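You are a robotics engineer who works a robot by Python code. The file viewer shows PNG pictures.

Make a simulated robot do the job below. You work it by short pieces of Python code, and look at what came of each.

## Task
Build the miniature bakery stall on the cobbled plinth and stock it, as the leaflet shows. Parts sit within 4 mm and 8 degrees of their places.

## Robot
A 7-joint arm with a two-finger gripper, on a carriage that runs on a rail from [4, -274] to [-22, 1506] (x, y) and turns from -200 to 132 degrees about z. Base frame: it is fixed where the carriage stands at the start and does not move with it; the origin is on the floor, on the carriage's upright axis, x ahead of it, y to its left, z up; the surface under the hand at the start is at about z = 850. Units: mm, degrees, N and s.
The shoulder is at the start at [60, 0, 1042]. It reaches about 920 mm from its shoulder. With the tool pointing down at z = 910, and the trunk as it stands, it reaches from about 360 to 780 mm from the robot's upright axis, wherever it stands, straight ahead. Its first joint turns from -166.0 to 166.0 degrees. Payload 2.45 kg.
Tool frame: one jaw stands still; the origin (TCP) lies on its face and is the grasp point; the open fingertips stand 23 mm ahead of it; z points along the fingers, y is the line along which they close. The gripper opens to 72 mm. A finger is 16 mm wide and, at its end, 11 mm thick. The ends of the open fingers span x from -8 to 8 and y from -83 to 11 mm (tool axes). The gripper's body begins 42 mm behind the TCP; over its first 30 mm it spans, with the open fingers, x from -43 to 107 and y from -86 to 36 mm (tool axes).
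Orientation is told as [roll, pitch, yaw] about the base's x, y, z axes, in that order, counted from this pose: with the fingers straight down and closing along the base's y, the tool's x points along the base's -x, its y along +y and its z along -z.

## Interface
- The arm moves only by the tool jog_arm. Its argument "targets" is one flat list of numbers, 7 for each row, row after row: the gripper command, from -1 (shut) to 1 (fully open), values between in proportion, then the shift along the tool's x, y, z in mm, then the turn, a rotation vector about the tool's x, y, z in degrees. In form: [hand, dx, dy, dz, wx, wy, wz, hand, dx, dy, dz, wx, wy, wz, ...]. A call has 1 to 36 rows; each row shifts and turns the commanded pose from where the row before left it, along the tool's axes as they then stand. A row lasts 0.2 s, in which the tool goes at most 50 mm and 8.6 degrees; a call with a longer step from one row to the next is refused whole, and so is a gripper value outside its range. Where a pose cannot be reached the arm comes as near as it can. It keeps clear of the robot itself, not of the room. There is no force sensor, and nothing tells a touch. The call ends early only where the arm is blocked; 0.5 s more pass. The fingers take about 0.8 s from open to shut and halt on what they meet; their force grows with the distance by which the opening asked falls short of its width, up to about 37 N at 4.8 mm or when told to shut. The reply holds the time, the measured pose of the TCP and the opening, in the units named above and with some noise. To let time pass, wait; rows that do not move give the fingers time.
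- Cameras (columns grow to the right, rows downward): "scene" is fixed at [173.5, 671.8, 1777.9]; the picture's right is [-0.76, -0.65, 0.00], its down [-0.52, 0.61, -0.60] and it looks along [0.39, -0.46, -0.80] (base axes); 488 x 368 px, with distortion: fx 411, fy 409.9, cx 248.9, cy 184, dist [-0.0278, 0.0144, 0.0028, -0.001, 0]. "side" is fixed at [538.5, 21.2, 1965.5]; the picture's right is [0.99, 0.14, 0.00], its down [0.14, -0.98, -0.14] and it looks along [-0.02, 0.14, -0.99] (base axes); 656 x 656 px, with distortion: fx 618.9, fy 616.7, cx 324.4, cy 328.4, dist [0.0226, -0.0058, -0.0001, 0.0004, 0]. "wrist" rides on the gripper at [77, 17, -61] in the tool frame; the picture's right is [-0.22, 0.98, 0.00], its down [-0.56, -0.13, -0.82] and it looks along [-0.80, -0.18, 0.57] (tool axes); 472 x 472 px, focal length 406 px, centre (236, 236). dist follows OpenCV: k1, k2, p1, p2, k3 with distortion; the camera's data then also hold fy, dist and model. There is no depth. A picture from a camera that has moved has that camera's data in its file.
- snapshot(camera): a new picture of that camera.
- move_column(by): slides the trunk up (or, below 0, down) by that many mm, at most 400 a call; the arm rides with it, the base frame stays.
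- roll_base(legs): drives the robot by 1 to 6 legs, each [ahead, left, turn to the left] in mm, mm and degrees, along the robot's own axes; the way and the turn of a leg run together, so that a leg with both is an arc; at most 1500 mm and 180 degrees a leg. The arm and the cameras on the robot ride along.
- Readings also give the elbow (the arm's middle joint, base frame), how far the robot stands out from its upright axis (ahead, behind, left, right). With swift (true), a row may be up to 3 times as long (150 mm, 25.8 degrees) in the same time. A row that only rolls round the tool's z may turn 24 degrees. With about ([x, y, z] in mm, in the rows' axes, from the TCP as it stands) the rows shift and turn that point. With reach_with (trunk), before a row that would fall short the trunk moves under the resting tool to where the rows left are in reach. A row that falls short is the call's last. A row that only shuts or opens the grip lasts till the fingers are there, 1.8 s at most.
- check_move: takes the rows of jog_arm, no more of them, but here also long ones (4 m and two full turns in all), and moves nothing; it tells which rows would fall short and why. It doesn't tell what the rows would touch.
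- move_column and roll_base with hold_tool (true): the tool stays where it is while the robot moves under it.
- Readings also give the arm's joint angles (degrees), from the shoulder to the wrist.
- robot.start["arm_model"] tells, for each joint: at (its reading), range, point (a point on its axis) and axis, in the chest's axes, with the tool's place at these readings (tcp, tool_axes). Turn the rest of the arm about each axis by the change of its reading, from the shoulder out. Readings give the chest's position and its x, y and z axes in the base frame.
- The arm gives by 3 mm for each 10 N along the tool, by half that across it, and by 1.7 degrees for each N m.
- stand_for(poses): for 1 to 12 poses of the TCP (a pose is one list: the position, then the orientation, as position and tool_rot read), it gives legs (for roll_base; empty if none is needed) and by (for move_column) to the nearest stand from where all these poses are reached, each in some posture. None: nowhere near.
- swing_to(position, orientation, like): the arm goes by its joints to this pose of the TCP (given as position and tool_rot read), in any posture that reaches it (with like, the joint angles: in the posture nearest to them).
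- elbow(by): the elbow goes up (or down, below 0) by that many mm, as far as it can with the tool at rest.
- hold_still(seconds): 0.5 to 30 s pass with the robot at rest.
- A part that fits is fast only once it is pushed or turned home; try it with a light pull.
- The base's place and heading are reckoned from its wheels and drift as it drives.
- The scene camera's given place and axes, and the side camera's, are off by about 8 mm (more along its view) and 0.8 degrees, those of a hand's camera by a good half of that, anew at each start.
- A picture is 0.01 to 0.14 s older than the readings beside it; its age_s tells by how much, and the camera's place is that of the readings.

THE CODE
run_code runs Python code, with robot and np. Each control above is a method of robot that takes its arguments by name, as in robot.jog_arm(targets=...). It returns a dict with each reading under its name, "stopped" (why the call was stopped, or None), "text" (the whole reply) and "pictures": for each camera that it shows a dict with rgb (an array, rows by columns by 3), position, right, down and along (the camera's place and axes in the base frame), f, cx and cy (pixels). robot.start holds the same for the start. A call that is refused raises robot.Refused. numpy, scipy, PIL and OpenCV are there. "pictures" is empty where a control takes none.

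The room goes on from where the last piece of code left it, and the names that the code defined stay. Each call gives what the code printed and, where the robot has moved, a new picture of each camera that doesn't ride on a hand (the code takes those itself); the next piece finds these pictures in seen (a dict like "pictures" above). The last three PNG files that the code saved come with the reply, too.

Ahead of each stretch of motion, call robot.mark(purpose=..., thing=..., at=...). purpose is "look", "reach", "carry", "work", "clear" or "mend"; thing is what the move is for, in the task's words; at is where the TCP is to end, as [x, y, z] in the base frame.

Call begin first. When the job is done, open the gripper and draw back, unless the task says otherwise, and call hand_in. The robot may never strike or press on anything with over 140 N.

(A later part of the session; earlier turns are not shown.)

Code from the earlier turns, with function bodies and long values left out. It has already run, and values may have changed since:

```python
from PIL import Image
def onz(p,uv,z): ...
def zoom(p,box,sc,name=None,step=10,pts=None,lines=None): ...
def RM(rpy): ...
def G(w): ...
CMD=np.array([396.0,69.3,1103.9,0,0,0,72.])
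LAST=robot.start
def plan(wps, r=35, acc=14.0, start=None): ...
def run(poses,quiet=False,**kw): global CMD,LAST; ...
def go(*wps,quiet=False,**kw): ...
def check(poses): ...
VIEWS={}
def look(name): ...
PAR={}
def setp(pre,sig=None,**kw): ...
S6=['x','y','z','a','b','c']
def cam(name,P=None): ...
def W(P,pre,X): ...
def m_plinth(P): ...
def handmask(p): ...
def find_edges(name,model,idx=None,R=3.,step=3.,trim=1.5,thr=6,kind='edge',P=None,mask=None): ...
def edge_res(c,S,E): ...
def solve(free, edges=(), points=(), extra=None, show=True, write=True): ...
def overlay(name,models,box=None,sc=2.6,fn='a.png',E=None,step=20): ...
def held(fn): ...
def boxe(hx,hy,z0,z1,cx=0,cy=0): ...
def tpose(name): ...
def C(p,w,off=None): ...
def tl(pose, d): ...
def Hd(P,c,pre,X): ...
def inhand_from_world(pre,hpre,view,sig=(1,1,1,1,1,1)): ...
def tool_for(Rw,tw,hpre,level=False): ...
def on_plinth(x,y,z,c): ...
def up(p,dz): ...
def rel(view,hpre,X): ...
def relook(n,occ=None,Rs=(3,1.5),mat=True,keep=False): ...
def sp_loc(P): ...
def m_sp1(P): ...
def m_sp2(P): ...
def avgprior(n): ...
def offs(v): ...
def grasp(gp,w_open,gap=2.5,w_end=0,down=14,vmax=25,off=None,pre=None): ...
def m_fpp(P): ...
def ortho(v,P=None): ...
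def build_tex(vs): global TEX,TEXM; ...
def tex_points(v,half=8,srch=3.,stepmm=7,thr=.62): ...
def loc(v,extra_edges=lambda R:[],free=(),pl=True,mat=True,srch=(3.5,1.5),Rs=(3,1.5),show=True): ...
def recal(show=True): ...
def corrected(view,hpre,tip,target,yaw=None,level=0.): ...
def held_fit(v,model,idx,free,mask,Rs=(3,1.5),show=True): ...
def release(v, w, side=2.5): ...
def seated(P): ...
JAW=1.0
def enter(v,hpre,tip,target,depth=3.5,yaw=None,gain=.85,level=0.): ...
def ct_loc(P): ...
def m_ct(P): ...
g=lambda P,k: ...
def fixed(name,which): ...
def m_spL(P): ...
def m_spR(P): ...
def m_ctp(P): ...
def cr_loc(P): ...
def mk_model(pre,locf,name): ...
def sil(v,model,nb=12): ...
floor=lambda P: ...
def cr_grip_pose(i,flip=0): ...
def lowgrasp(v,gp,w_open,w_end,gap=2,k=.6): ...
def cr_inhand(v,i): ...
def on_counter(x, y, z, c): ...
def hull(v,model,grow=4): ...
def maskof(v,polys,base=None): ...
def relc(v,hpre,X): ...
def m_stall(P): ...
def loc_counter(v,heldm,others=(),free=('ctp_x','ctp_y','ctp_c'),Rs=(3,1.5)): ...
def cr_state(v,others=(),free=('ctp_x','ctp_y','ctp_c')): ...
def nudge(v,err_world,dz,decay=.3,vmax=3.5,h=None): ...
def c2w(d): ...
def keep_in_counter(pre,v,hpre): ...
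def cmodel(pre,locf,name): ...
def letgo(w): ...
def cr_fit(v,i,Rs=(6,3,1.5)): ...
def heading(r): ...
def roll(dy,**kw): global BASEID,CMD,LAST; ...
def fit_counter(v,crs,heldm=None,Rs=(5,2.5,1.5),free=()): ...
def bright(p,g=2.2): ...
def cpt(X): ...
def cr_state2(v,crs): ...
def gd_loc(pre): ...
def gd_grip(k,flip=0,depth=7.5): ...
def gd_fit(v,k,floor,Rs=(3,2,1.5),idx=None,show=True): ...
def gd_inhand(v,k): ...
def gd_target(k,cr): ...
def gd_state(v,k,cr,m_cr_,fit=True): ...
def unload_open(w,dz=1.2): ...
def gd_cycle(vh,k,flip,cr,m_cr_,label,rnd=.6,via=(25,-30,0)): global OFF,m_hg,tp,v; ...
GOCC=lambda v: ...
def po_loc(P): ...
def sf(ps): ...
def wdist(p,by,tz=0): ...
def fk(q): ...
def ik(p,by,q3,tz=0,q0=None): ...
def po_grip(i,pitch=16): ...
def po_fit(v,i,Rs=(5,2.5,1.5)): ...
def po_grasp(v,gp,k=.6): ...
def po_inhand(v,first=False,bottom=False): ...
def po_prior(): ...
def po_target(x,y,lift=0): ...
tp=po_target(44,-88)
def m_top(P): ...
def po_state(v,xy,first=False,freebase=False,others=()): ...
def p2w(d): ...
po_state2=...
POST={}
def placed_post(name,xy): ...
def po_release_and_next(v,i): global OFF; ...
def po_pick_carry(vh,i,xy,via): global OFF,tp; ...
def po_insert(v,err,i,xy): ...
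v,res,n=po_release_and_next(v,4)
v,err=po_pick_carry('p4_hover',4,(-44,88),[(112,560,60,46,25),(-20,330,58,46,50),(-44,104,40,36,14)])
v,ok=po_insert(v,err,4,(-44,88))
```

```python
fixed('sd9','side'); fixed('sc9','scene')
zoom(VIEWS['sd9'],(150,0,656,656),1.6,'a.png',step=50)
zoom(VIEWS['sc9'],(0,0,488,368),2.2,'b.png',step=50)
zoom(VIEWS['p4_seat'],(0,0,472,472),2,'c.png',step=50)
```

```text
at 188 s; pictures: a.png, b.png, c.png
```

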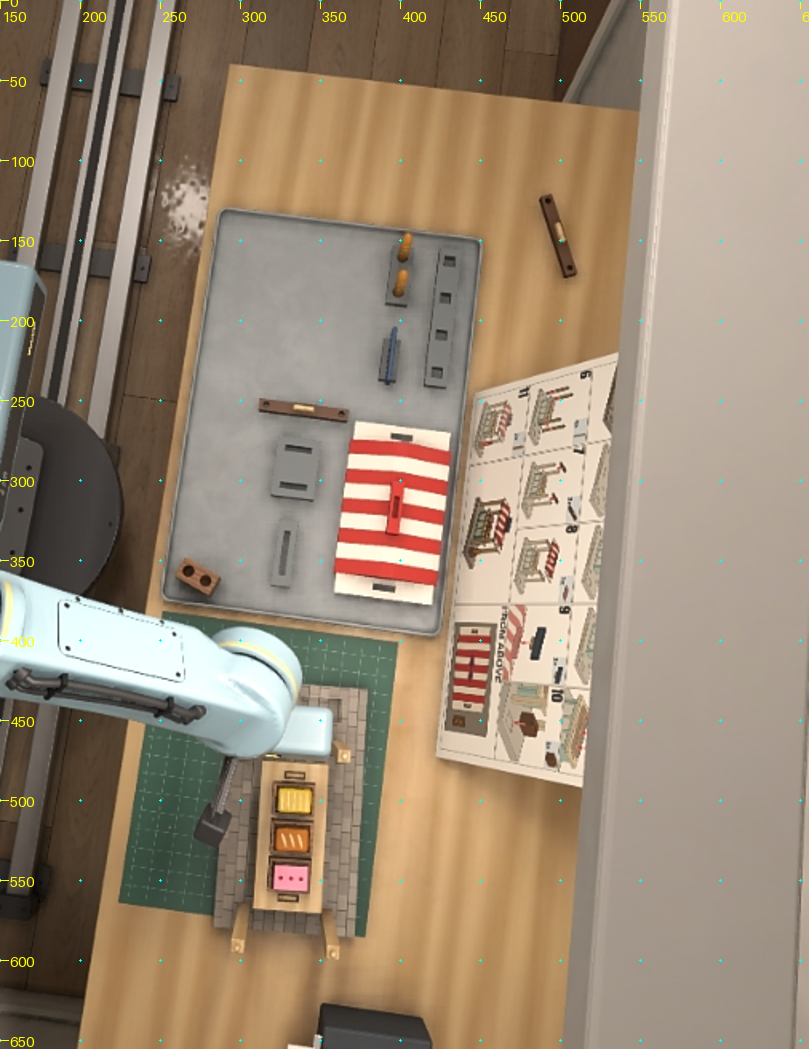

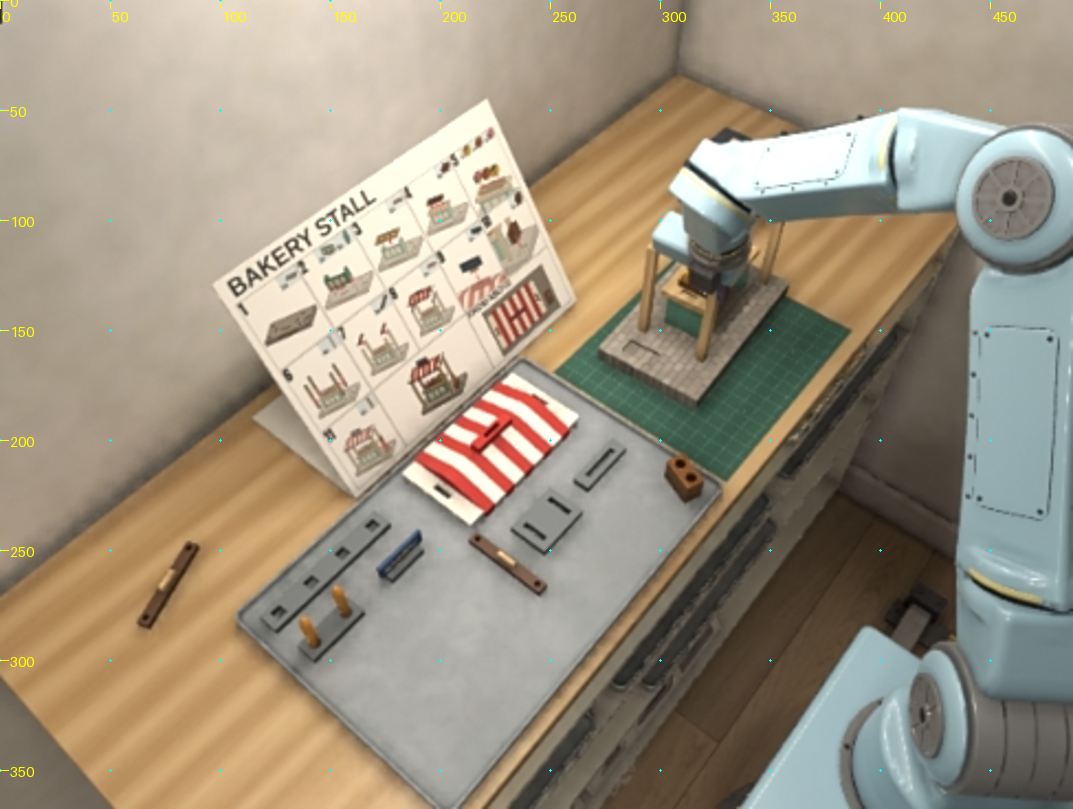

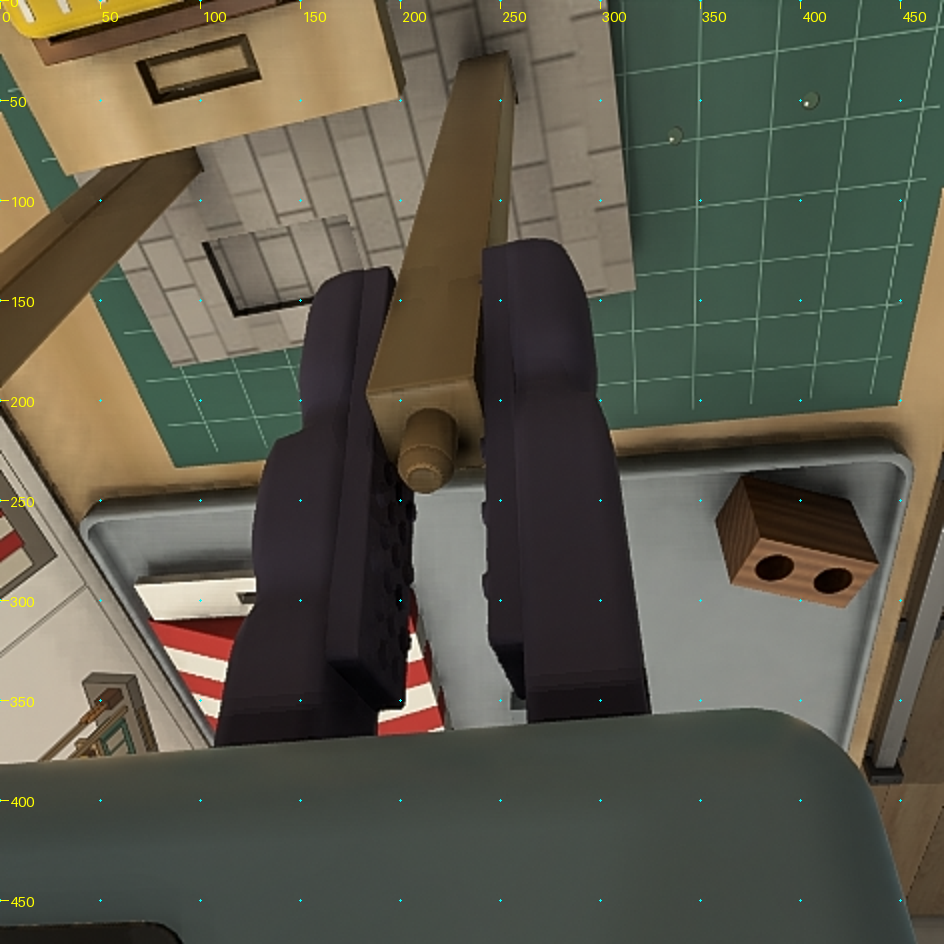

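```python
def circ(cx,cy,r,z,n=12):
    a=np.arange(n+1)*2*np.pi/n; r=r/np.cos(np.pi/n)**.67; p=np.c_[cx+r*np.cos(a),cy+r*np.sin(a),np.full(n+1,z)]
    return [[p[i],p[i+1]] for i in range(n)]
setp('bm_',hl=(51,2),hw=(7,1),h=(10,1),tl=(11,2),tw=(3,1),th=(7,2),r=(3.5,.6),d=(44,.3))
def bm_loc(P):
    g=lambda k:P['bm_'+k]
    return boxe(g('hl'),g('hw'),-g('h'),0)+boxe(g('tl'),g('tw'),0,g('th'))+circ(-g('d'),0,g('r'),0,8)+circ(g('d'),0,g('r'),0,8)
setp('b1_',x=(519.5,3),y=(333,3),z=(865.1,1),c=(.6,2),a=(0,.1),b=(0,.1))
setp('b2_',x=(791,3),y=(592,3),z=(859.5,1),c=(112.5,2),a=(0,.1),b=(0,.1))
m_b1=mk_model('b1_',bm_loc,'b1'); m_b2=mk_model('b2_',bm_loc,'b2')
def bm_grip(pre,g,pitch,floor,clear=1.3):
    X=W(PAR,pre,[-g,PAR['bm_hw']-JAW,0]); p=np.r_[X,0,pitch,PAR[pre+'c']]; R=RM(p[3:6])
    low=max((R@[x,0,z])[2]*-1 for x,z in((-5,23),(5,23),(-8,20.5),(8,20.5)))
    p[2]=floor+clear+low; p[:2]-=(R@[0,0,18])[:2]; return p
v='p4_seat'; placed_post('BR',(-44,88))
gp=bm_grip('b1_',18,0,855.1); print(gp)
q=CMD.copy(); q[2]=tpose(v)[2]-.8; q2=q.copy(); q2[6]=26
a=tl(q2,[0,4,0])+[0,0,3,0,0,0,0]; b=a+[0,14,48,0,0,0,0]
OFF=np.array([-1,1.2,.3,0,0,0]); h=gp+[-12,-32,32,0,0,0]
mid=h+[4,-170,95,0,3,20]
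ps=plan([(a,6,1.5),(b,28,22),(C(mid,30),46,60),(C(h,30),30)],start=q2); print(len(ps)); print(check(np.vstack([q,q2,ps])))
robot.mark(purpose='clear',thing='post',at=list(map(float,b[:3])))
run([q,q2],quiet=True)
robot.mark(purpose='reach',thing='beam',at=list(map(float,gp[:3])))
run(ps)
v='b1_hover'; look(v); avgprior(v); print(offs(v))
overlay(v,[m_b1],None,2,'a.png')
```

```text
[501.44 338.81 879.4    0.     0.     0.6 ]
20
every row is in reach
t 192.7 rows 20 meas [489.  304.9 910.3  -0.2   0.    0.7  29.5] meas-cmd [-1.44 -0.71 -0.8  -0.2   0.    0.1  -0.5 ]
b1_hover cam in tool [ 77.28  18.04 -59.76] age 0.044
[-1.51 -0.3  -1.29 -0.28 -0.06  0.05]
at 193 s; pictures: scene, side, a.png
```

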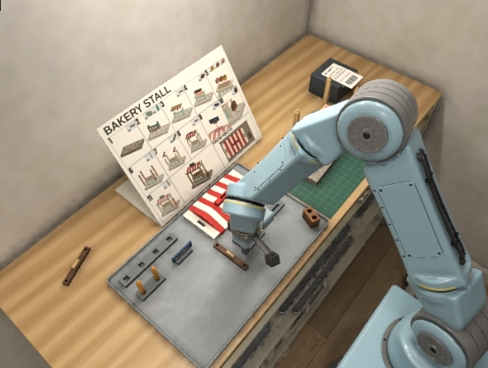

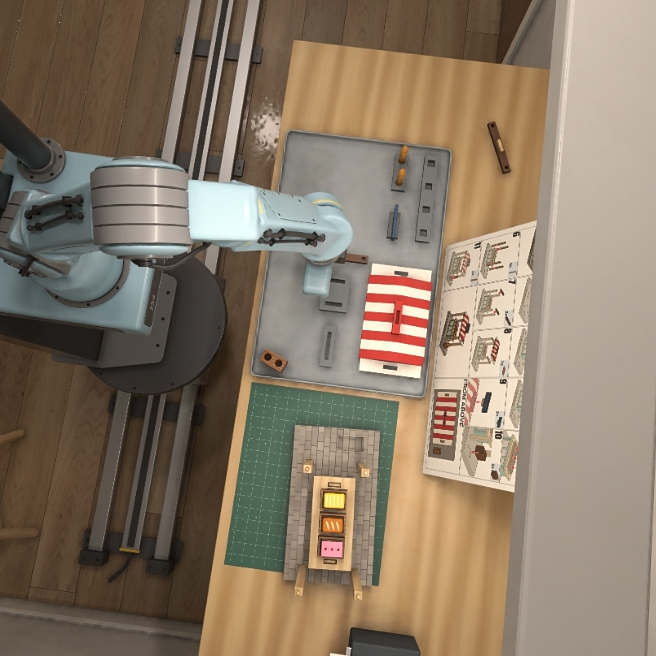

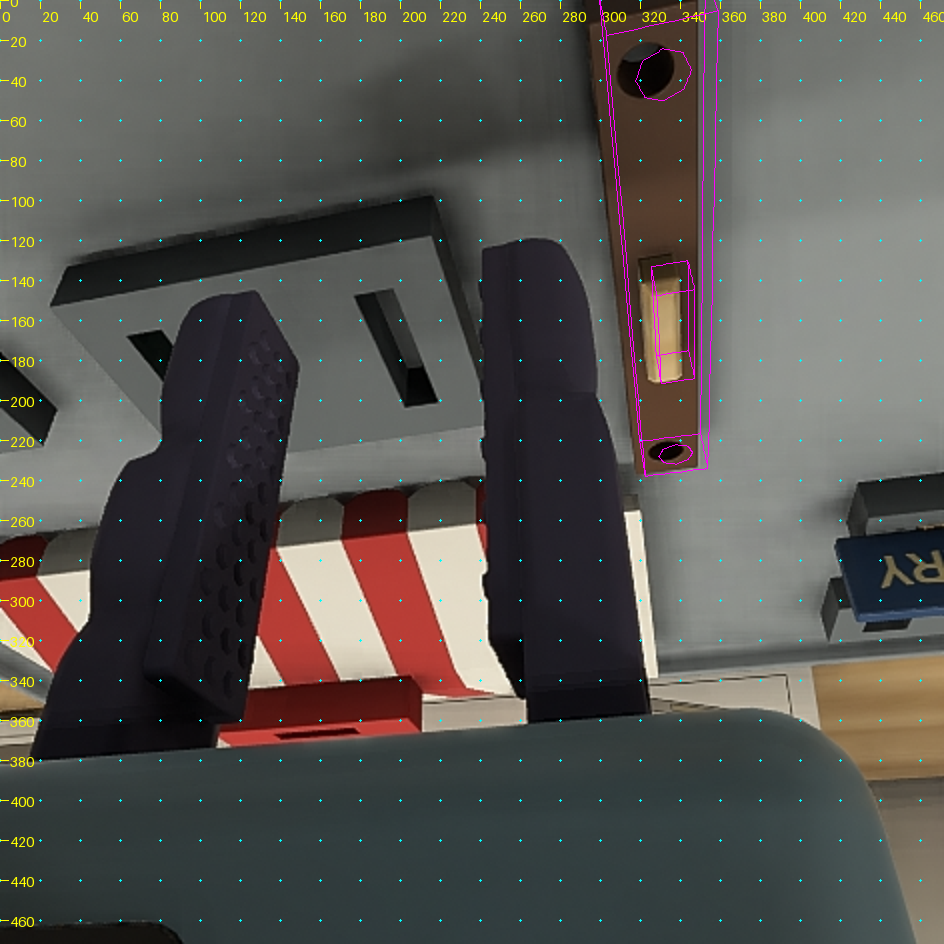

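```python
v='b1_hover'; fixed('sd10','side'); fixed('sc10','scene')
PAR['b1_y']-=1.8; PAR['b1_x']-=1
zoom(bright(VIEWS[v],1.6),(280,0,370,130),8,'a.png')
zoom(bright(VIEWS[v],1.6),(280,115,370,245),8,'b.png')
POSTL=list(POST.values())
overlay('sd10',POSTL+[m_plinth],(280,440,385,610),6,'c.png',step=0)
print({k:round(PAR[k],2) for k in PAR if k.startswith('po_')})
```

```text
{'po_w': 5.97, 'po_h': 157, 'po_pr': 3.0, 'po_ph': 9.0}
at 193 s; pictures: a.png, b.png, c.png
```

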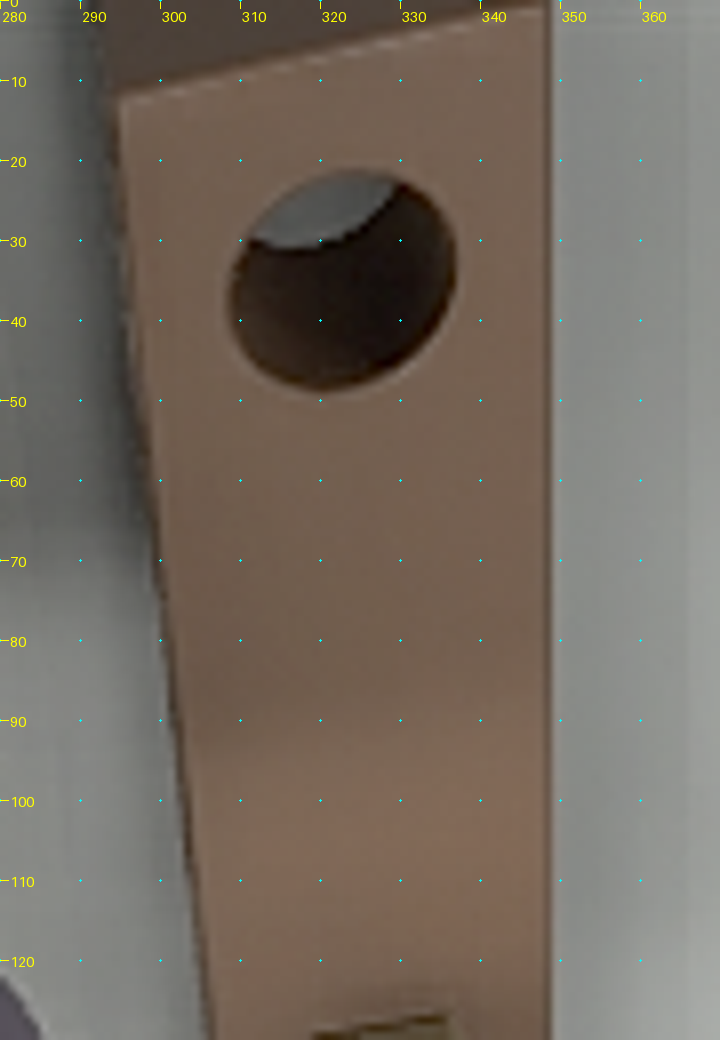

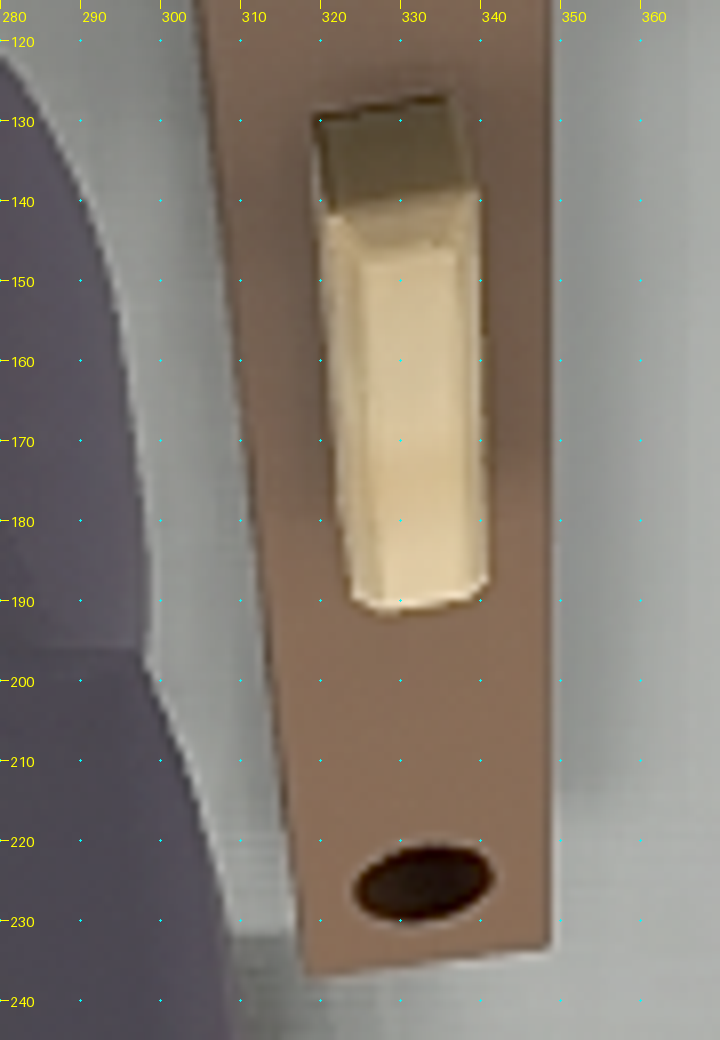

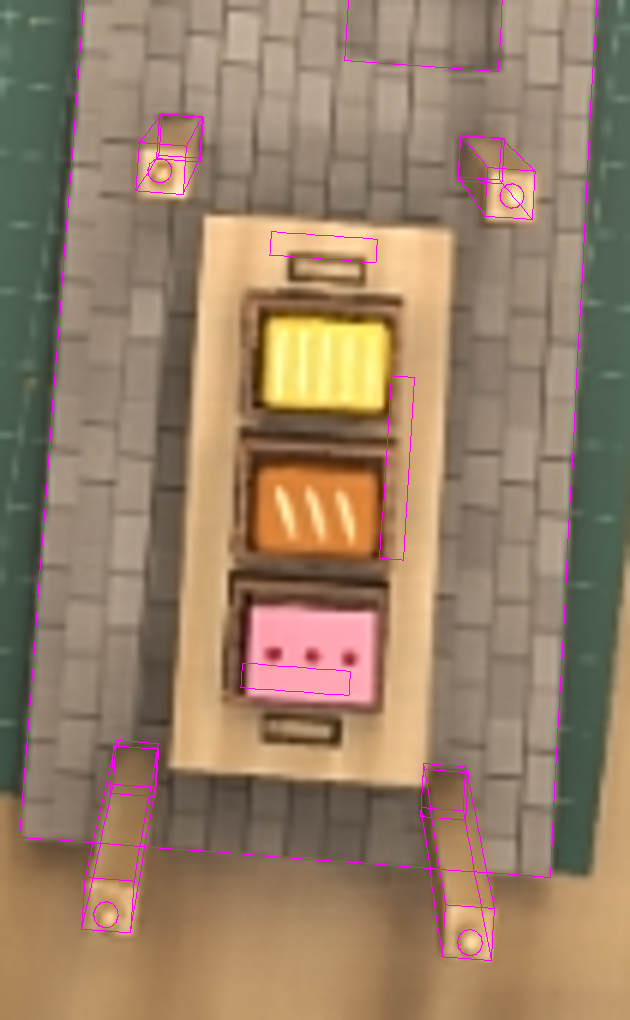

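```python
v='b1_hover'
nomask=np.zeros((472,472),np.uint8)
idx=[0,1,2,3,16+3]+list(range(24,40))
for R_ in (5,3,1.5):
    e=find_edges(v,m_b1,idx,R=R_,mask=nomask,trim=.5,step=2)
    solve(['b1_x','b1_y','b1_z','b1_c','bm_hl','bm_hw','bm_r','bm_tl'],edges=[(v,m_b1,e,.3)],show=R_==1.5)
# hole depth from the lower rim seen in the near hole
def low_rim(P): return W(P,'b1_',circ(-P['bm_d'],0,P['bm_r'],-P['bm_h'],24))
e2=find_edges(v,low_rim,R=3,mask=nomask,trim=.2,step=2); e2=e2[(e2[:,2]>22)&(e2[:,2]<33)&(e2[:,1]>311)&(e2[:,1]<329)]
solve(['bm_h'],edges=[(v,low_rim,e2,.3)])
pts=[(v,lambda P:W(P,'b1_',[[-P['bm_tl'],-P['bm_tw'],0],[-P['bm_tl'],P['bm_tw'],0],[-P['bm_tl']+1.3,-P['bm_tw']+1.3,P['bm_th']],[-P['bm_tl']+1.3,P['bm_tw']-1.3,P['bm_th']]]),np.array([[319.2,129.7],[336.2,127],[325,147.8],[336.8,146]]),.4)]
solve(['bm_tl','bm_tw','bm_th'],points=pts)
overlay(v,[m_b1,low_rim],(280,0,370,245),4.2,'a.png',E=np.vstack([e,e2]))
for nm,m in POST.items():
    e=find_edges('sd10',m,[0,1,2,3],R=1.5,trim=1,step=1.5)
    keep={'FL':[0,1,3],'BL':[0,1,3],'FR':[0,1,3],'BR':[0,1,3]}[nm]
    e=e[np.isin(e[:,0],[0,1,2,3])]
    solve([nm+'_x',nm+'_y'],edges=[('sd10',m,e,.3)],write=False)
```

```text
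bm_hl=51.79(0.04) bm_hw=6.99(0.04) bm_tl=11.88(0.06) bm_r=3.82(0.02) b1_x=518.75(0.07) b1_y=330.79(0.03) b1_z=864.41(0.10) b1_c=0.70(0.04)
  res: [('b1_hover', 'b1', 321, 0.21)]
bm_h=9.59(0.08)
  res: [('b1_hover', 'low_rim', 5, 0.07)]
bm_tl=11.64(0.12) bm_tw=2.98(0.08) bm_th=7.57(0.18)
  res: []
FL_x=44.15(0.16) FL_y=-87.93(0.18)
  res: [('sd10', 'FL', 14, 0.07)]
BL_x=-42.76(0.16) BL_y=-88.57(0.20)
  res: [('sd10', 'BL', 16, 0.11)]
FR_x=44.48(0.17) FR_y=87.06(0.18)
  res: [('sd10', 'FR', 14, 0.05)]
BR_x=-43.01(0.17) BR_y=86.71(0.18)
  res: [('sd10', 'BR', 14, 0.08)]
at 193 s; pictures: a.png
```

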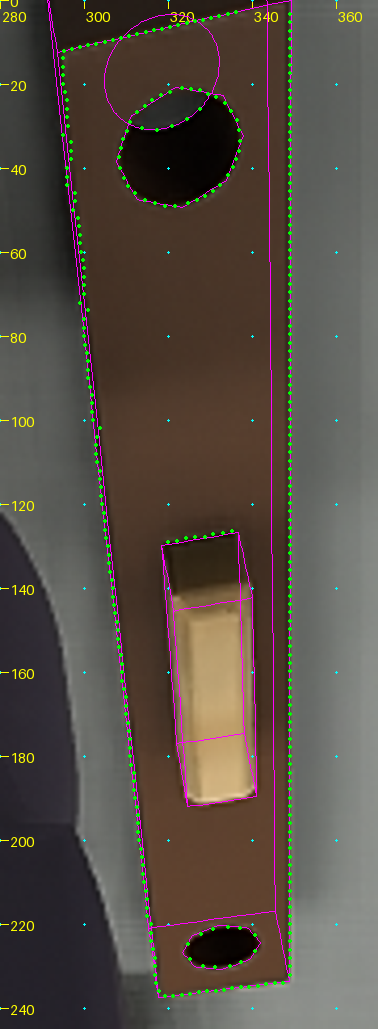

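```python
v='b1_hover'; c=cam(v)
print(onz(c,[216.5,98],854.4),onz(c,[217,117],864.4),onz(c,[240,205],864.4))
setp('bm_',hl=(52,.2),hw=(7,.1),h=(10,.2),tl=(12,.2),tw=(3,.1),th=(8,.2),r=(3.8,.1))
gp=bm_grip('b1_',18,0,PAR['b1_z']-10,1.6); print(gp)
off=offs(v)*.6; g=lambda gap,dz,w:C(up(tl(gp,[0,gap,0]),dz),w,off)
ps=plan([(g(4,24,24),18,8),(g(3,4,23),12,2),(g(.4,0,21),5)]); q=ps[-1].copy(); q[6]=5
print(np.round(ps,1))
```

```text
[494.87 295.31 854.4 ] [494.9  295.74 864.4 ] [540.14 294.07 864.4 ]
[500.68 336.57 879.01   0.     0.     0.7 ]
[[493.5 315.4 909.1   0.    0.    0.6  28.3]
 [498.7 331.8 905.7   0.1   0.    0.7  25.5]
 [501.5 340.4 896.1   0.2   0.    0.7  23.6]
 [501.6 339.7 884.7   0.2   0.    0.7  23. ]
 [501.6 337.1 879.8   0.2   0.    0.7  21. ]]
at 193 s; pictures: none, as the robot has not moved
```

```python
robot.mark(purpose='reach',thing='beam',at=list(map(float,gp[:3])))
run(np.vstack([ps,q]))
v='b1_grip'; look(v); avgprior(v); print(offs(v),LAST['width'])
inhand_from_world('b1_','hbm_',v)
m_hbm=held(lambda P,c:Hd(P,c,'hbm_',bm_loc(P))); m_hbm.__name__='hbm'
overlay(v,[m_hbm],(130,0,330,260),4,'a.png')
```

```text
t 194.7 rows 6 meas [502.  337.1 881.9  -0.1  -0.2   0.5  12.9] meas-cmd [ 0.42 -0.05  2.11 -0.27 -0.24 -0.17  7.9 ]
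b1_grip cam in tool [ 79.15  16.59 -60.81] age 0.029
[-0.56 -0.15  2.12 -0.24 -0.29 -0.09] 12.9
hbm_ [ 17.58  -6.37 -17.58   0.07   0.26   0.12]
at 195 s; pictures: scene, side, a.png
```

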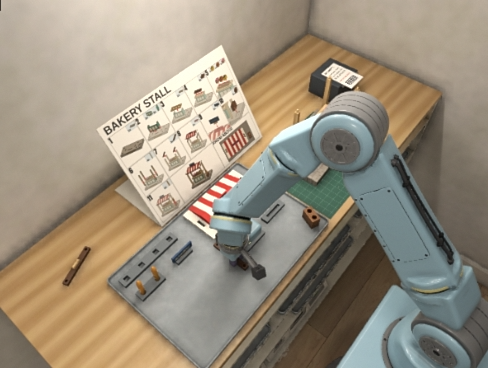

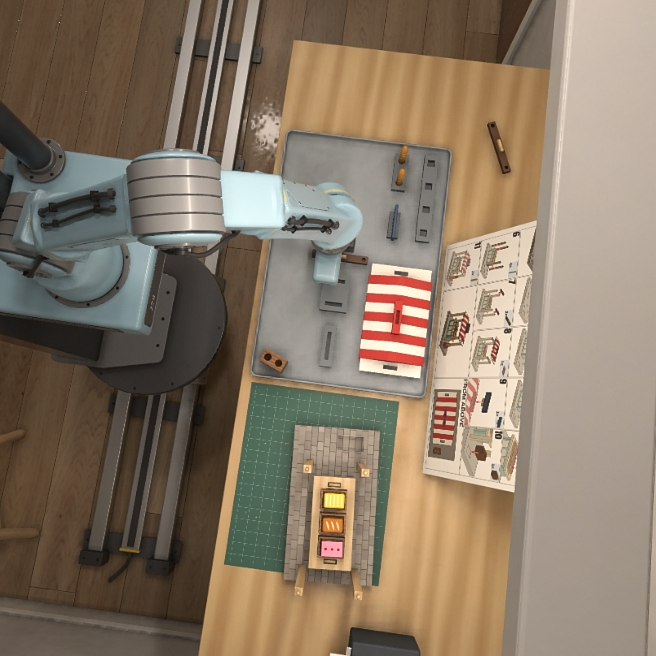

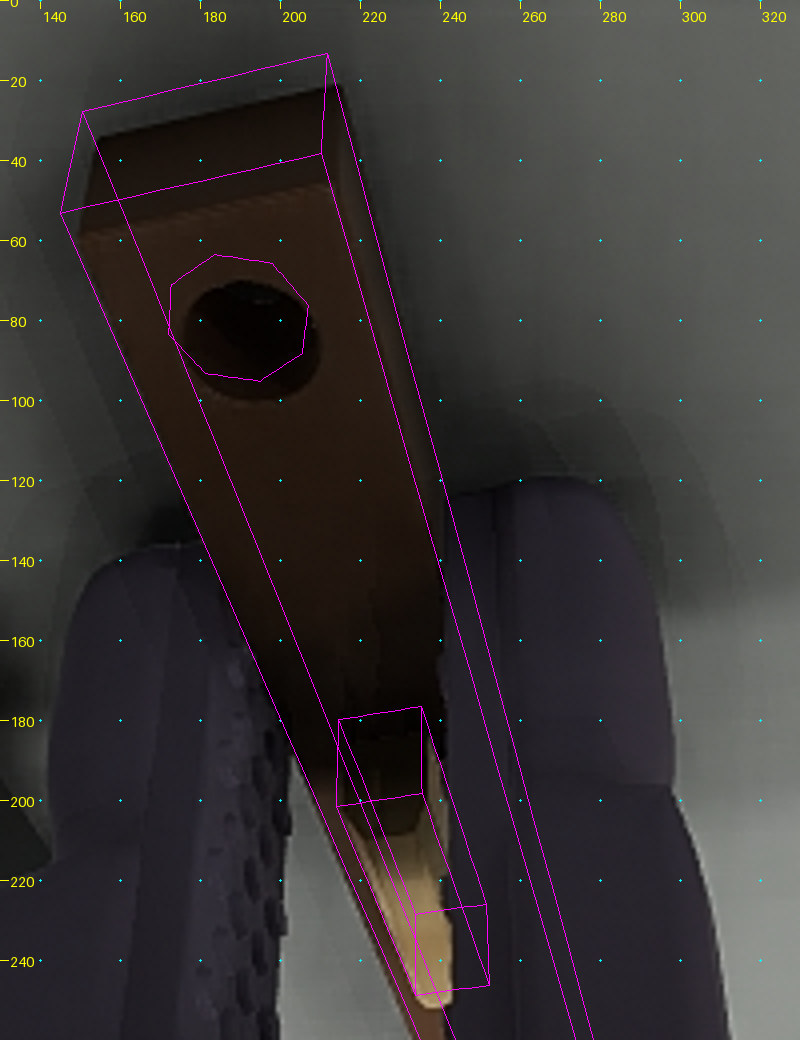

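```python
def bm_inhand(v,show=True,Rs=(3,1.5),free=('x','y','z','c','a','b')):
    mask=handmask(dict(VIEWS[v],occ=[])) if False else maskof(v,[])
    mask=mask.copy(); mask[:118,150:236]=0
    idx=[0,3,6,7,8,11]+list(range(24,32))
    for R_ in Rs:
        e=find_edges(v,m_hbm,idx,R=R_,mask=mask,trim=.6,step=2,thr=3); solve(['hbm_'+k for k in free],edges=[(v,m_hbm,e,.3)],show=show and R_==Rs[-1])
    return e
setp('hbm_',x=(18.5,1.5),y=(-6.1,.4),z=(-17,1),a=(0,1.5),b=(.26,.3),c=(0,.3))
e=bm_inhand(v,Rs=(6,3,1.5))
im=overlay(v,[m_hbm],(130,0,330,260),4,'a.png',E=e)
```

```text
hbm_x=18.78(0.07) hbm_y=-6.31(0.07) hbm_z=-16.47(0.19) hbm_a=-0.15(0.19) hbm_b=-0.37(0.17) hbm_c=-0.38(0.07)
  res: [('b1_grip', 'hbm', 240, 0.15)]
at 195 s; pictures: a.png
```

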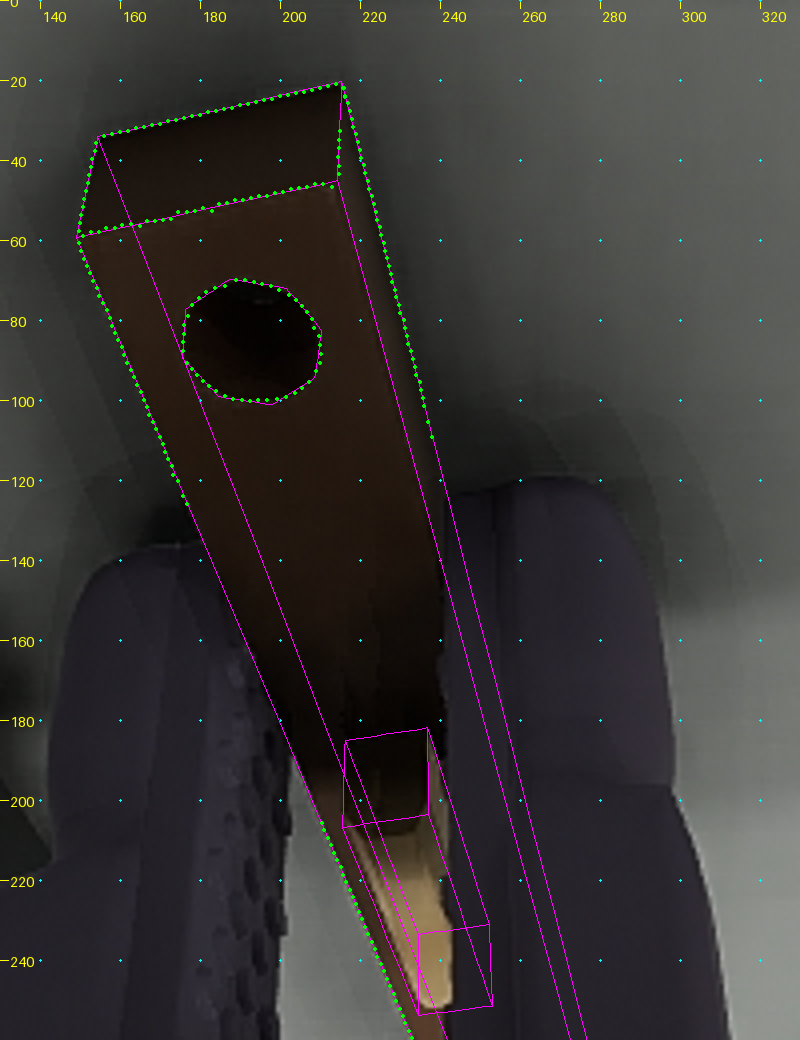

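```python
setp('hbm_',x=(18.8,1),y=(-6.3,.3),z=(-16.5,.6),a=(0,.3),b=(.1,.1),c=(-.3,.3)); e=bm_inhand(v)
def bm_target(y,dz=0,x=0): return tool_for(*on_plinth(x,y,157.3+dz,0),'hbm_')
tp=bm_target(-88); print(tp); OFF=np.array([0,1.6,0,0,0,0])
ps=plan([(up(CMD,16),12,8),(CMD+[3,-45,85,0,0,0,0],38,50),(C(bm_target(130,42),5),46,70),(C(bm_target(-70,30),5),40,16),(C(bm_target(-88,18),5),12,3),(C(bm_target(-88,13.5),5),6)])
t=check(ps); print(len(ps),max(wdist(p,247) for p in ps),t); print(np.round(ps[:,:3],0).tolist())
assert 'every row' in t
robot.mark(purpose='carry',thing='beam',at=list(map(float,tp[:3]))); run(ps)
v='b1_over'; look(v); avgprior(v); print(offs(v))
overlay(v,[m_hbm,m_plinth]+POSTL,None,2,'a.png')
```

```text
hbm_x=18.80(0.07) hbm_y=-6.41(0.06) hbm_z=-16.77(0.15) hbm_a=-0.09(0.16) hbm_b=-0.02(0.09) hbm_c=-0.50(0.06)
  res: [('b1_grip', 'hbm', 241, 0.17)]
[ 558.76 -216.17 1046.49    0.09    0.01    4.91]
19 712.7719586676968 every row is in reach
[[502.0, 337.0, 889.0], [502.0, 330.0, 907.0], [503.0, 312.0, 934.0], [506.0, 286.0, 961.0], [510.0, 250.0, 983.0], [515.0, 210.0, 1000.0], [520.0, 169.0, 1017.0], [525.0, 129.0, 1034.0], [531.0, 88.0, 1051.0], [536.0, 48.0, 1068.0], [540.0, 7.0, 1079.0], [544.0, -33.0, 1084.0], [548.0, -72.0, 1084.0], [550.0, -110.0, 1082.0], [553.0, -148.0, 1080.0], [556.0, -183.0, 1077.0], [558.0, -205.0, 1073.0], [559.0, -215.0, 1066.0], [559.0, -218.0, 1060.0]]
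t 199.0 rows 19 meas [ 558.7 -217.5 1062.1    0.3    0.     5.2   12.9] meas-cmd [-0.06  0.27  2.11  0.21 -0.01  0.29  7.9 ]
b1_over cam in tool [ 75.54  17.65 -62.71] age 0.016
[ 0.71  0.58  3.03  0.08 -0.01  0.27]
at 199 s; pictures: scene, side, a.png
```

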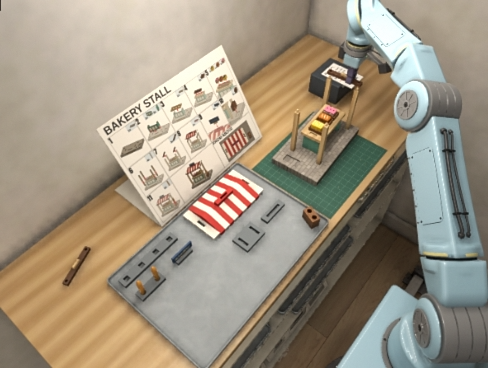

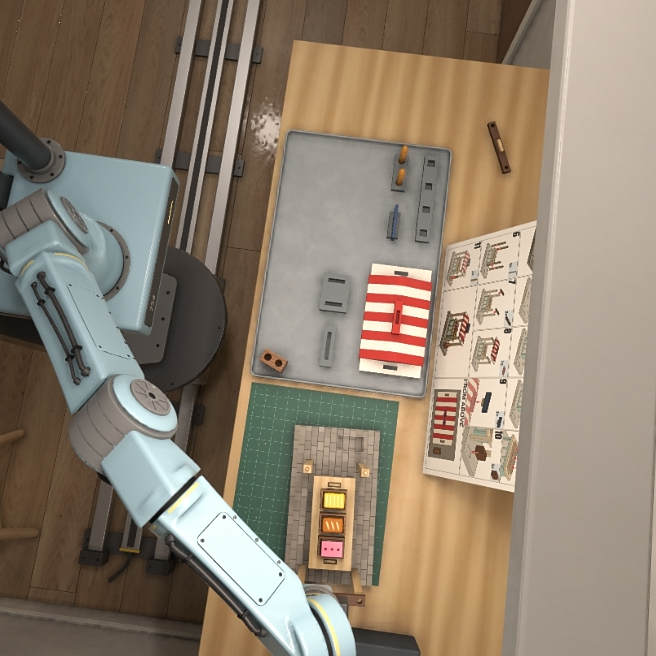

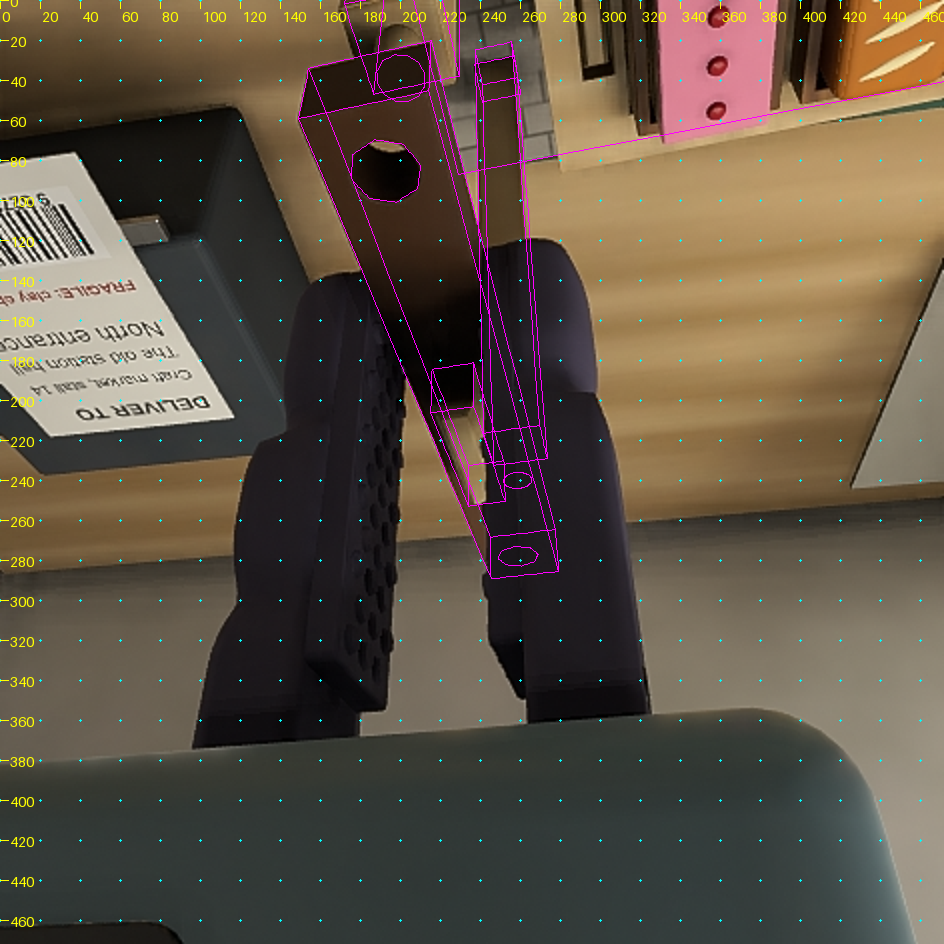

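```python
v='b1_over'; fixed('sd11','side'); fixed('sc11','scene')
e=bm_inhand(v)
overlay(v,[m_hbm,m_plinth]+POSTL,(150,0,290,130),7,'a.png',step=0)
zoom(bright(VIEWS[v],1.3),(150,0,290,130),7,'b.png')
def m_hbm_w(P): return Hd(P,cam(CURV,P),'hbm_',bm_loc(P))
CURV=v
i1=overlay('sd11',[m_hbm_w]+POSTL,(325,575,380,620),9,None,step=0); i2=overlay('sc11',[m_hbm_w]+POSTL,(315,60,370,105),9,None,step=0)
i3=zoom(VIEWS['sd11'],(325,575,380,620),9,step=0); i4=zoom(VIEWS['sc11'],(315,60,370,105),9,step=0)
Image.fromarray(np.vstack([np.hstack([i1,i2]),np.hstack([i3,i4])])).save('c.png')
```

```text
hbm_x=18.81(0.07) hbm_y=-6.35(0.06) hbm_z=-16.66(0.14) hbm_a=-0.05(0.17) hbm_b=-0.03(0.09) hbm_c=-0.36(0.06)
  res: [('b1_over', 'hbm', 248, 0.15)]
at 199 s; pictures: a.png, b.png, c.png
```

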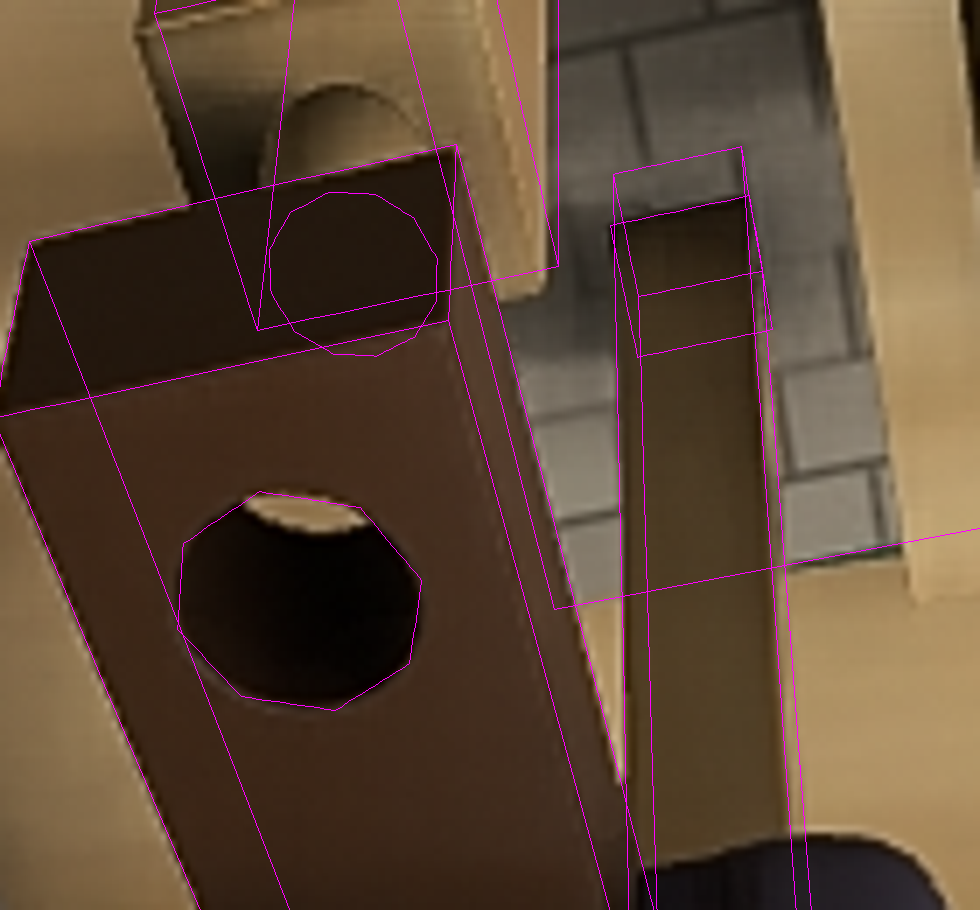

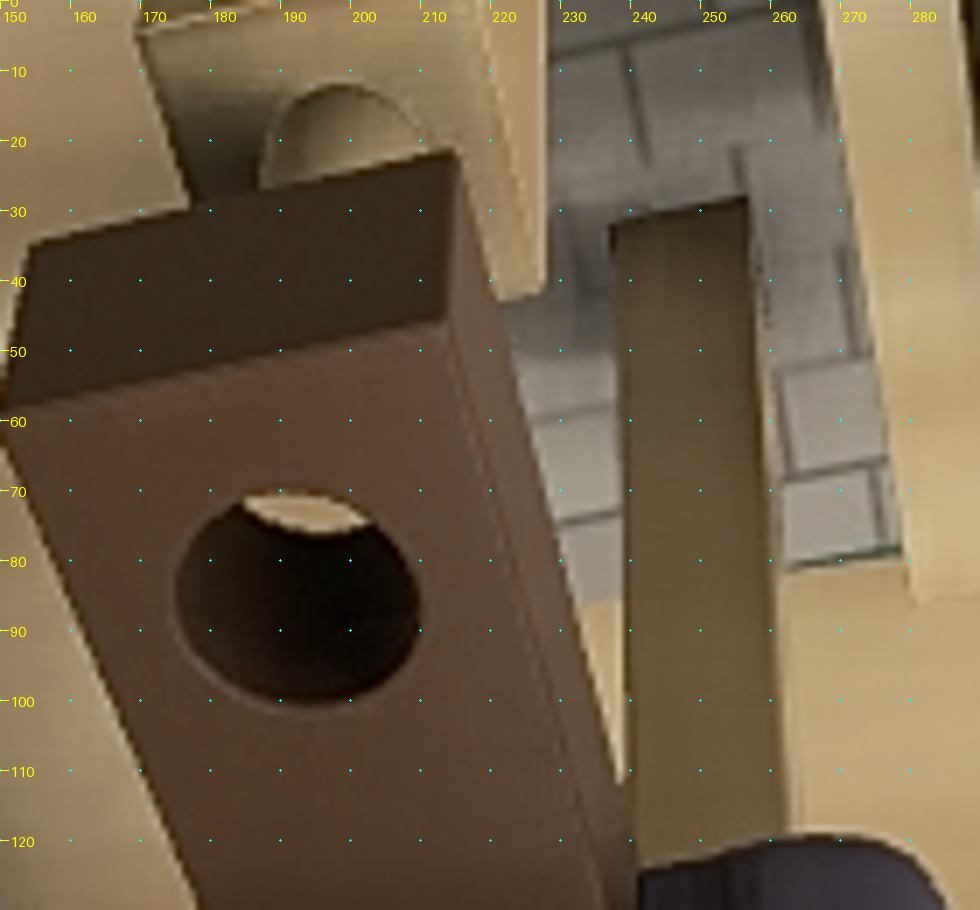

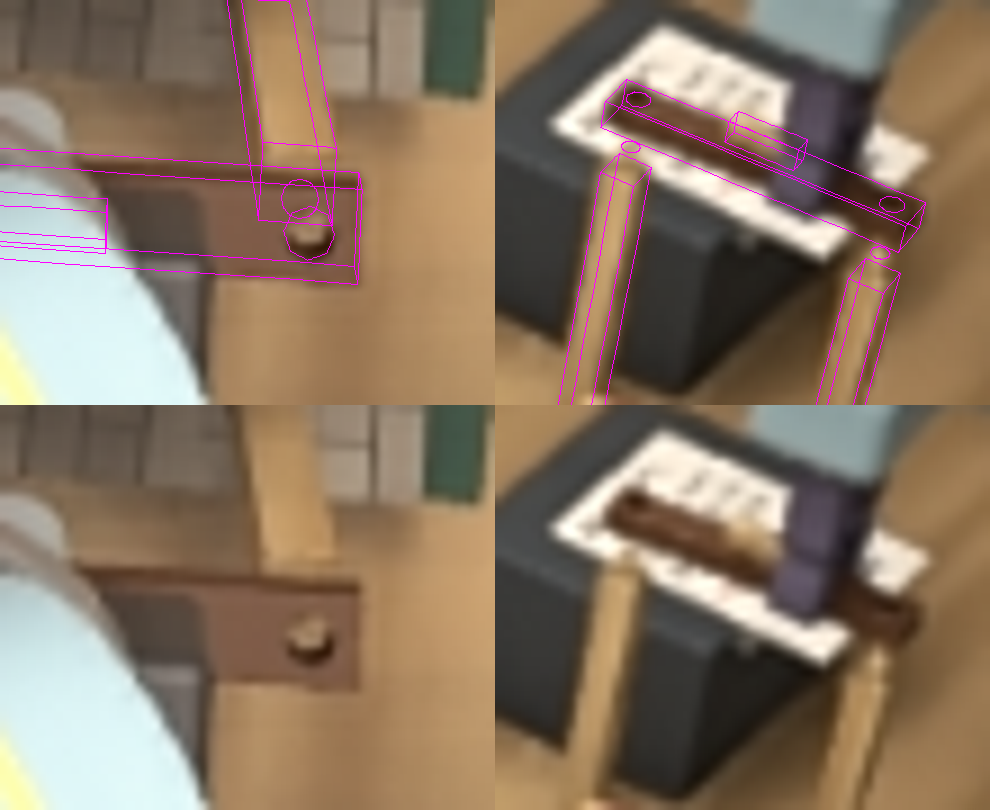

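```python
for nm,xy in dict(FL=(44,-88),BL=(-44,-88),FR=(44,88),BR=(-44,88)).items():
    setp(nm+'_',x=(xy[0],.35),y=(xy[1],.35),z=(147.2,.4),c=(0,1.2),a=(0,.15),b=(0,.15))
def bm_state(v,near,far,y,Rs=(3,1.5),nidx=(0,1,2,3,10),fidx=(8,11),show=True):
    e=bm_inhand(v,show=False)
    p=VIEWS[v]; hb=hull(v,m_hbm,2)
    mk=maskof(v,[hb]); p['occ']=[hb,hull(v,m_stall),hull(v,m_top),hull(v,POST[near],2),hull(v,POST[far],2)]; p.pop('_m',None)
    mkf=maskof(v,[hb,hull(v,POST[near],1)])
    def ee(R): 
        return [(v,POST[near],find_edges(v,POST[near],nidx,R=R,mask=mk,step=2,trim=2,thr=4),.3),(v,POST[far],find_edges(v,POST[far],fidx,R=min(R,2),mask=mkf,step=3,trim=2),.4)]
    ed,tp_=loc(v,extra_edges=ee,free=[near+'_*',far+'_*'],show=show,mat=False,Rs=Rs)
    H=rel(v,'hbm_',[[-44,0,-10],[44,0,-10]]); T=np.array([[PAR[n+'_x'],PAR[n+'_y'],PAR[n+'_z']] for n in(near,far)])
    print('near',H[0]-T[0],'far',H[1]-T[1]); return H-T,np.vstack([x[2] for x in ed if len(x[2])])
err,E=bm_state(v,'BL','FL',-88)
overlay(v,[m_hbm,m_plinth]+POSTL,(150,0,290,130),7,'a.png',step=0,E=E)
```

```text
FL_x=43.99(0.34) FL_y=-87.83(0.27) FL_z=147.20(0.40) FL_c=-0.33(1.14) FL_a=0.06(0.11) FL_b=0.01(0.15) BL_x=-44.03(0.31) BL_y=-88.30(0.24) BL_z=147.22(0.37) BL_c=1.25(0.75) BL_a=-0.02(0.14) BL_b=0.01(0.15)
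  res: [('b1_over', 'm_plinth', 4, 0.17), ('b1_over', 'BL', 20, 0.04), ('b1_over', 'FL', 50, 0.15)]
  true [ 559.55 -216.93 1063.02    0.17   -0.01    5.16] true-cmd [ 0.8   0.84  3.02  0.07 -0.02  0.25] v [-0.91  0.17 -0.94  0.05 -0.01 -0.01] sd [0.31 0.24 0.37 0.07 0.06 0.08]
near [ 0.82 -0.63 16.68] far [ 0.8  -0.5  16.76]
at 199 s; pictures: a.png
```

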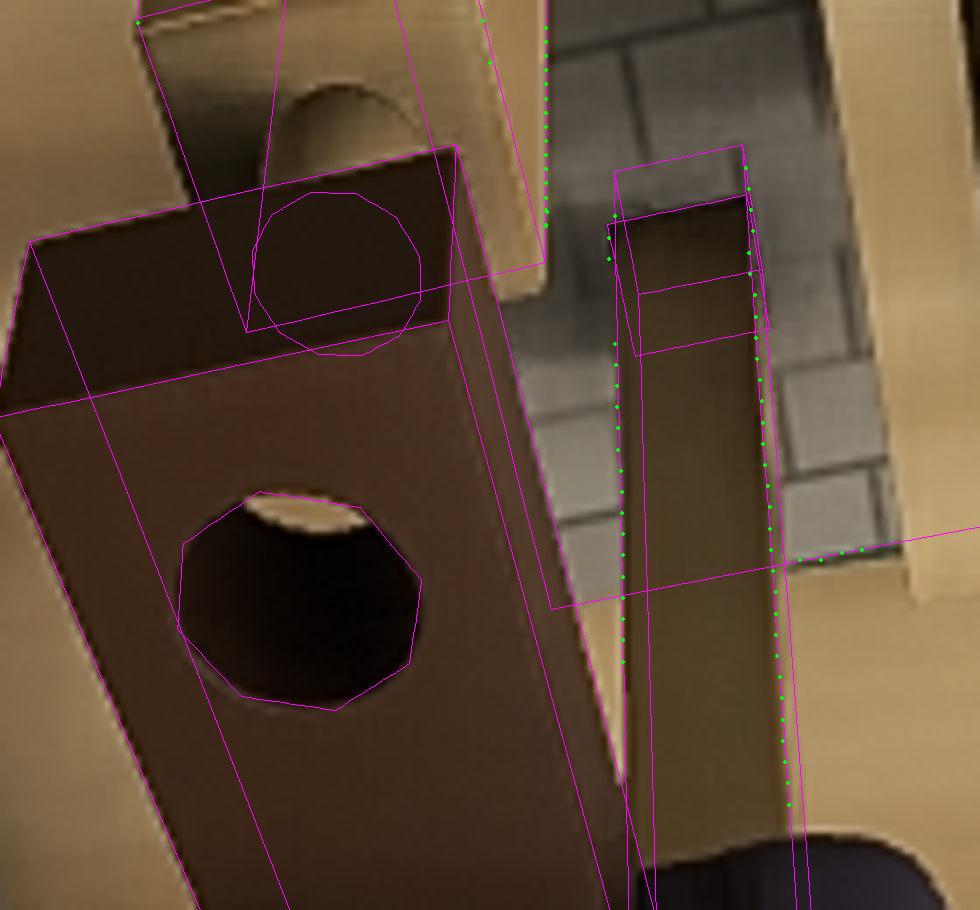

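```python
pts=[(v,lambda P:W(P,'pl_',W(P,'BL_',[[-5.97,-5.97,-.2],[5.9,5.97,-.1]])),np.array([[169.3,5.0],[228,41.8]]),.4)]
ed=[(v,POST['BL'],E[:0],.3)]
mk=maskof(v,[hull(v,m_hbm,2)]); mkf=maskof(v,[hull(v,m_hbm,2),hull(v,POST['BL'],1)])
eds=[(v,POST['BL'],find_edges(v,POST['BL'],[10],R=2,mask=mk),.3),(v,POST['FL'],find_edges(v,POST['FL'],[8,11],R=2,mask=mkf),.4),(v,m_plinth,find_edges(v,m_plinth,R=2),.3)]
solve(['v_'+v+k for k in S6]+['BL_*','FL_*'],edges=eds,points=pts,show=2)
H=rel(v,'hbm_',[[-44,0,-10],[44,0,-10]]); T=np.array([[PAR[n+'_x'],PAR[n+'_y'],PAR[n+'_z']] for n in('BL','FL')]); print(H-T, offs(v))
overlay(v,[m_hbm,m_plinth]+POSTL,(150,0,290,130),7,'a.png',step=0)
# fixed camera: far hole against far peg
for nm in('sd11',):
    e=find_edges(nm,m_hbm_w,[0,1,2,6],R=1.5,step=1.5,trim=1); e=e[e[:,1]>349]
    c=cam(nm); S=m_hbm_w(PAR); r_=edge_res(c,S,e); print([(i,round(float(np.median(r_[e[:,0]==i])),2)) for i in set(e[:,0])])
```

```text
FL_x=43.96(0.34) FL_y=-87.87(0.27) FL_z=147.20(0.40) FL_c=-0.35(1.14) FL_a=0.05(0.11) FL_b=0.02(0.15) BL_x=-44.03(0.24) BL_y=-88.29(0.24) BL_z=147.63(0.34) BL_c=-0.19(0.47) BL_a=0.02(0.13) BL_b=-0.01(0.15) v_b1_overx=-1.24(0.28) v_b1_overy=0.17(0.24) v_b1_overz=-1.71(0.36) v_b1_overa=0.04(0.07) v_b1_overb=0.04(0.06) v_b1_overc=-0.00(0.08)
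  res: [('b1_over', 'BL', 11, 0.04), ('b1_over', 'FL', 48, 0.17), ('b1_over', 'm_plinth', 3, 0.16)]
[[ 0.46 -0.63 15.53]
 [ 0.47 -0.44 15.94]] [0.46 0.84 2.26 0.07 0.03 0.26]
[(np.float64(0.0), 0.72), (np.float64(1.0), 0.29), (np.float64(2.0), 1.06), (np.float64(6.0), -0.67)]
at 199 s; pictures: a.png
```

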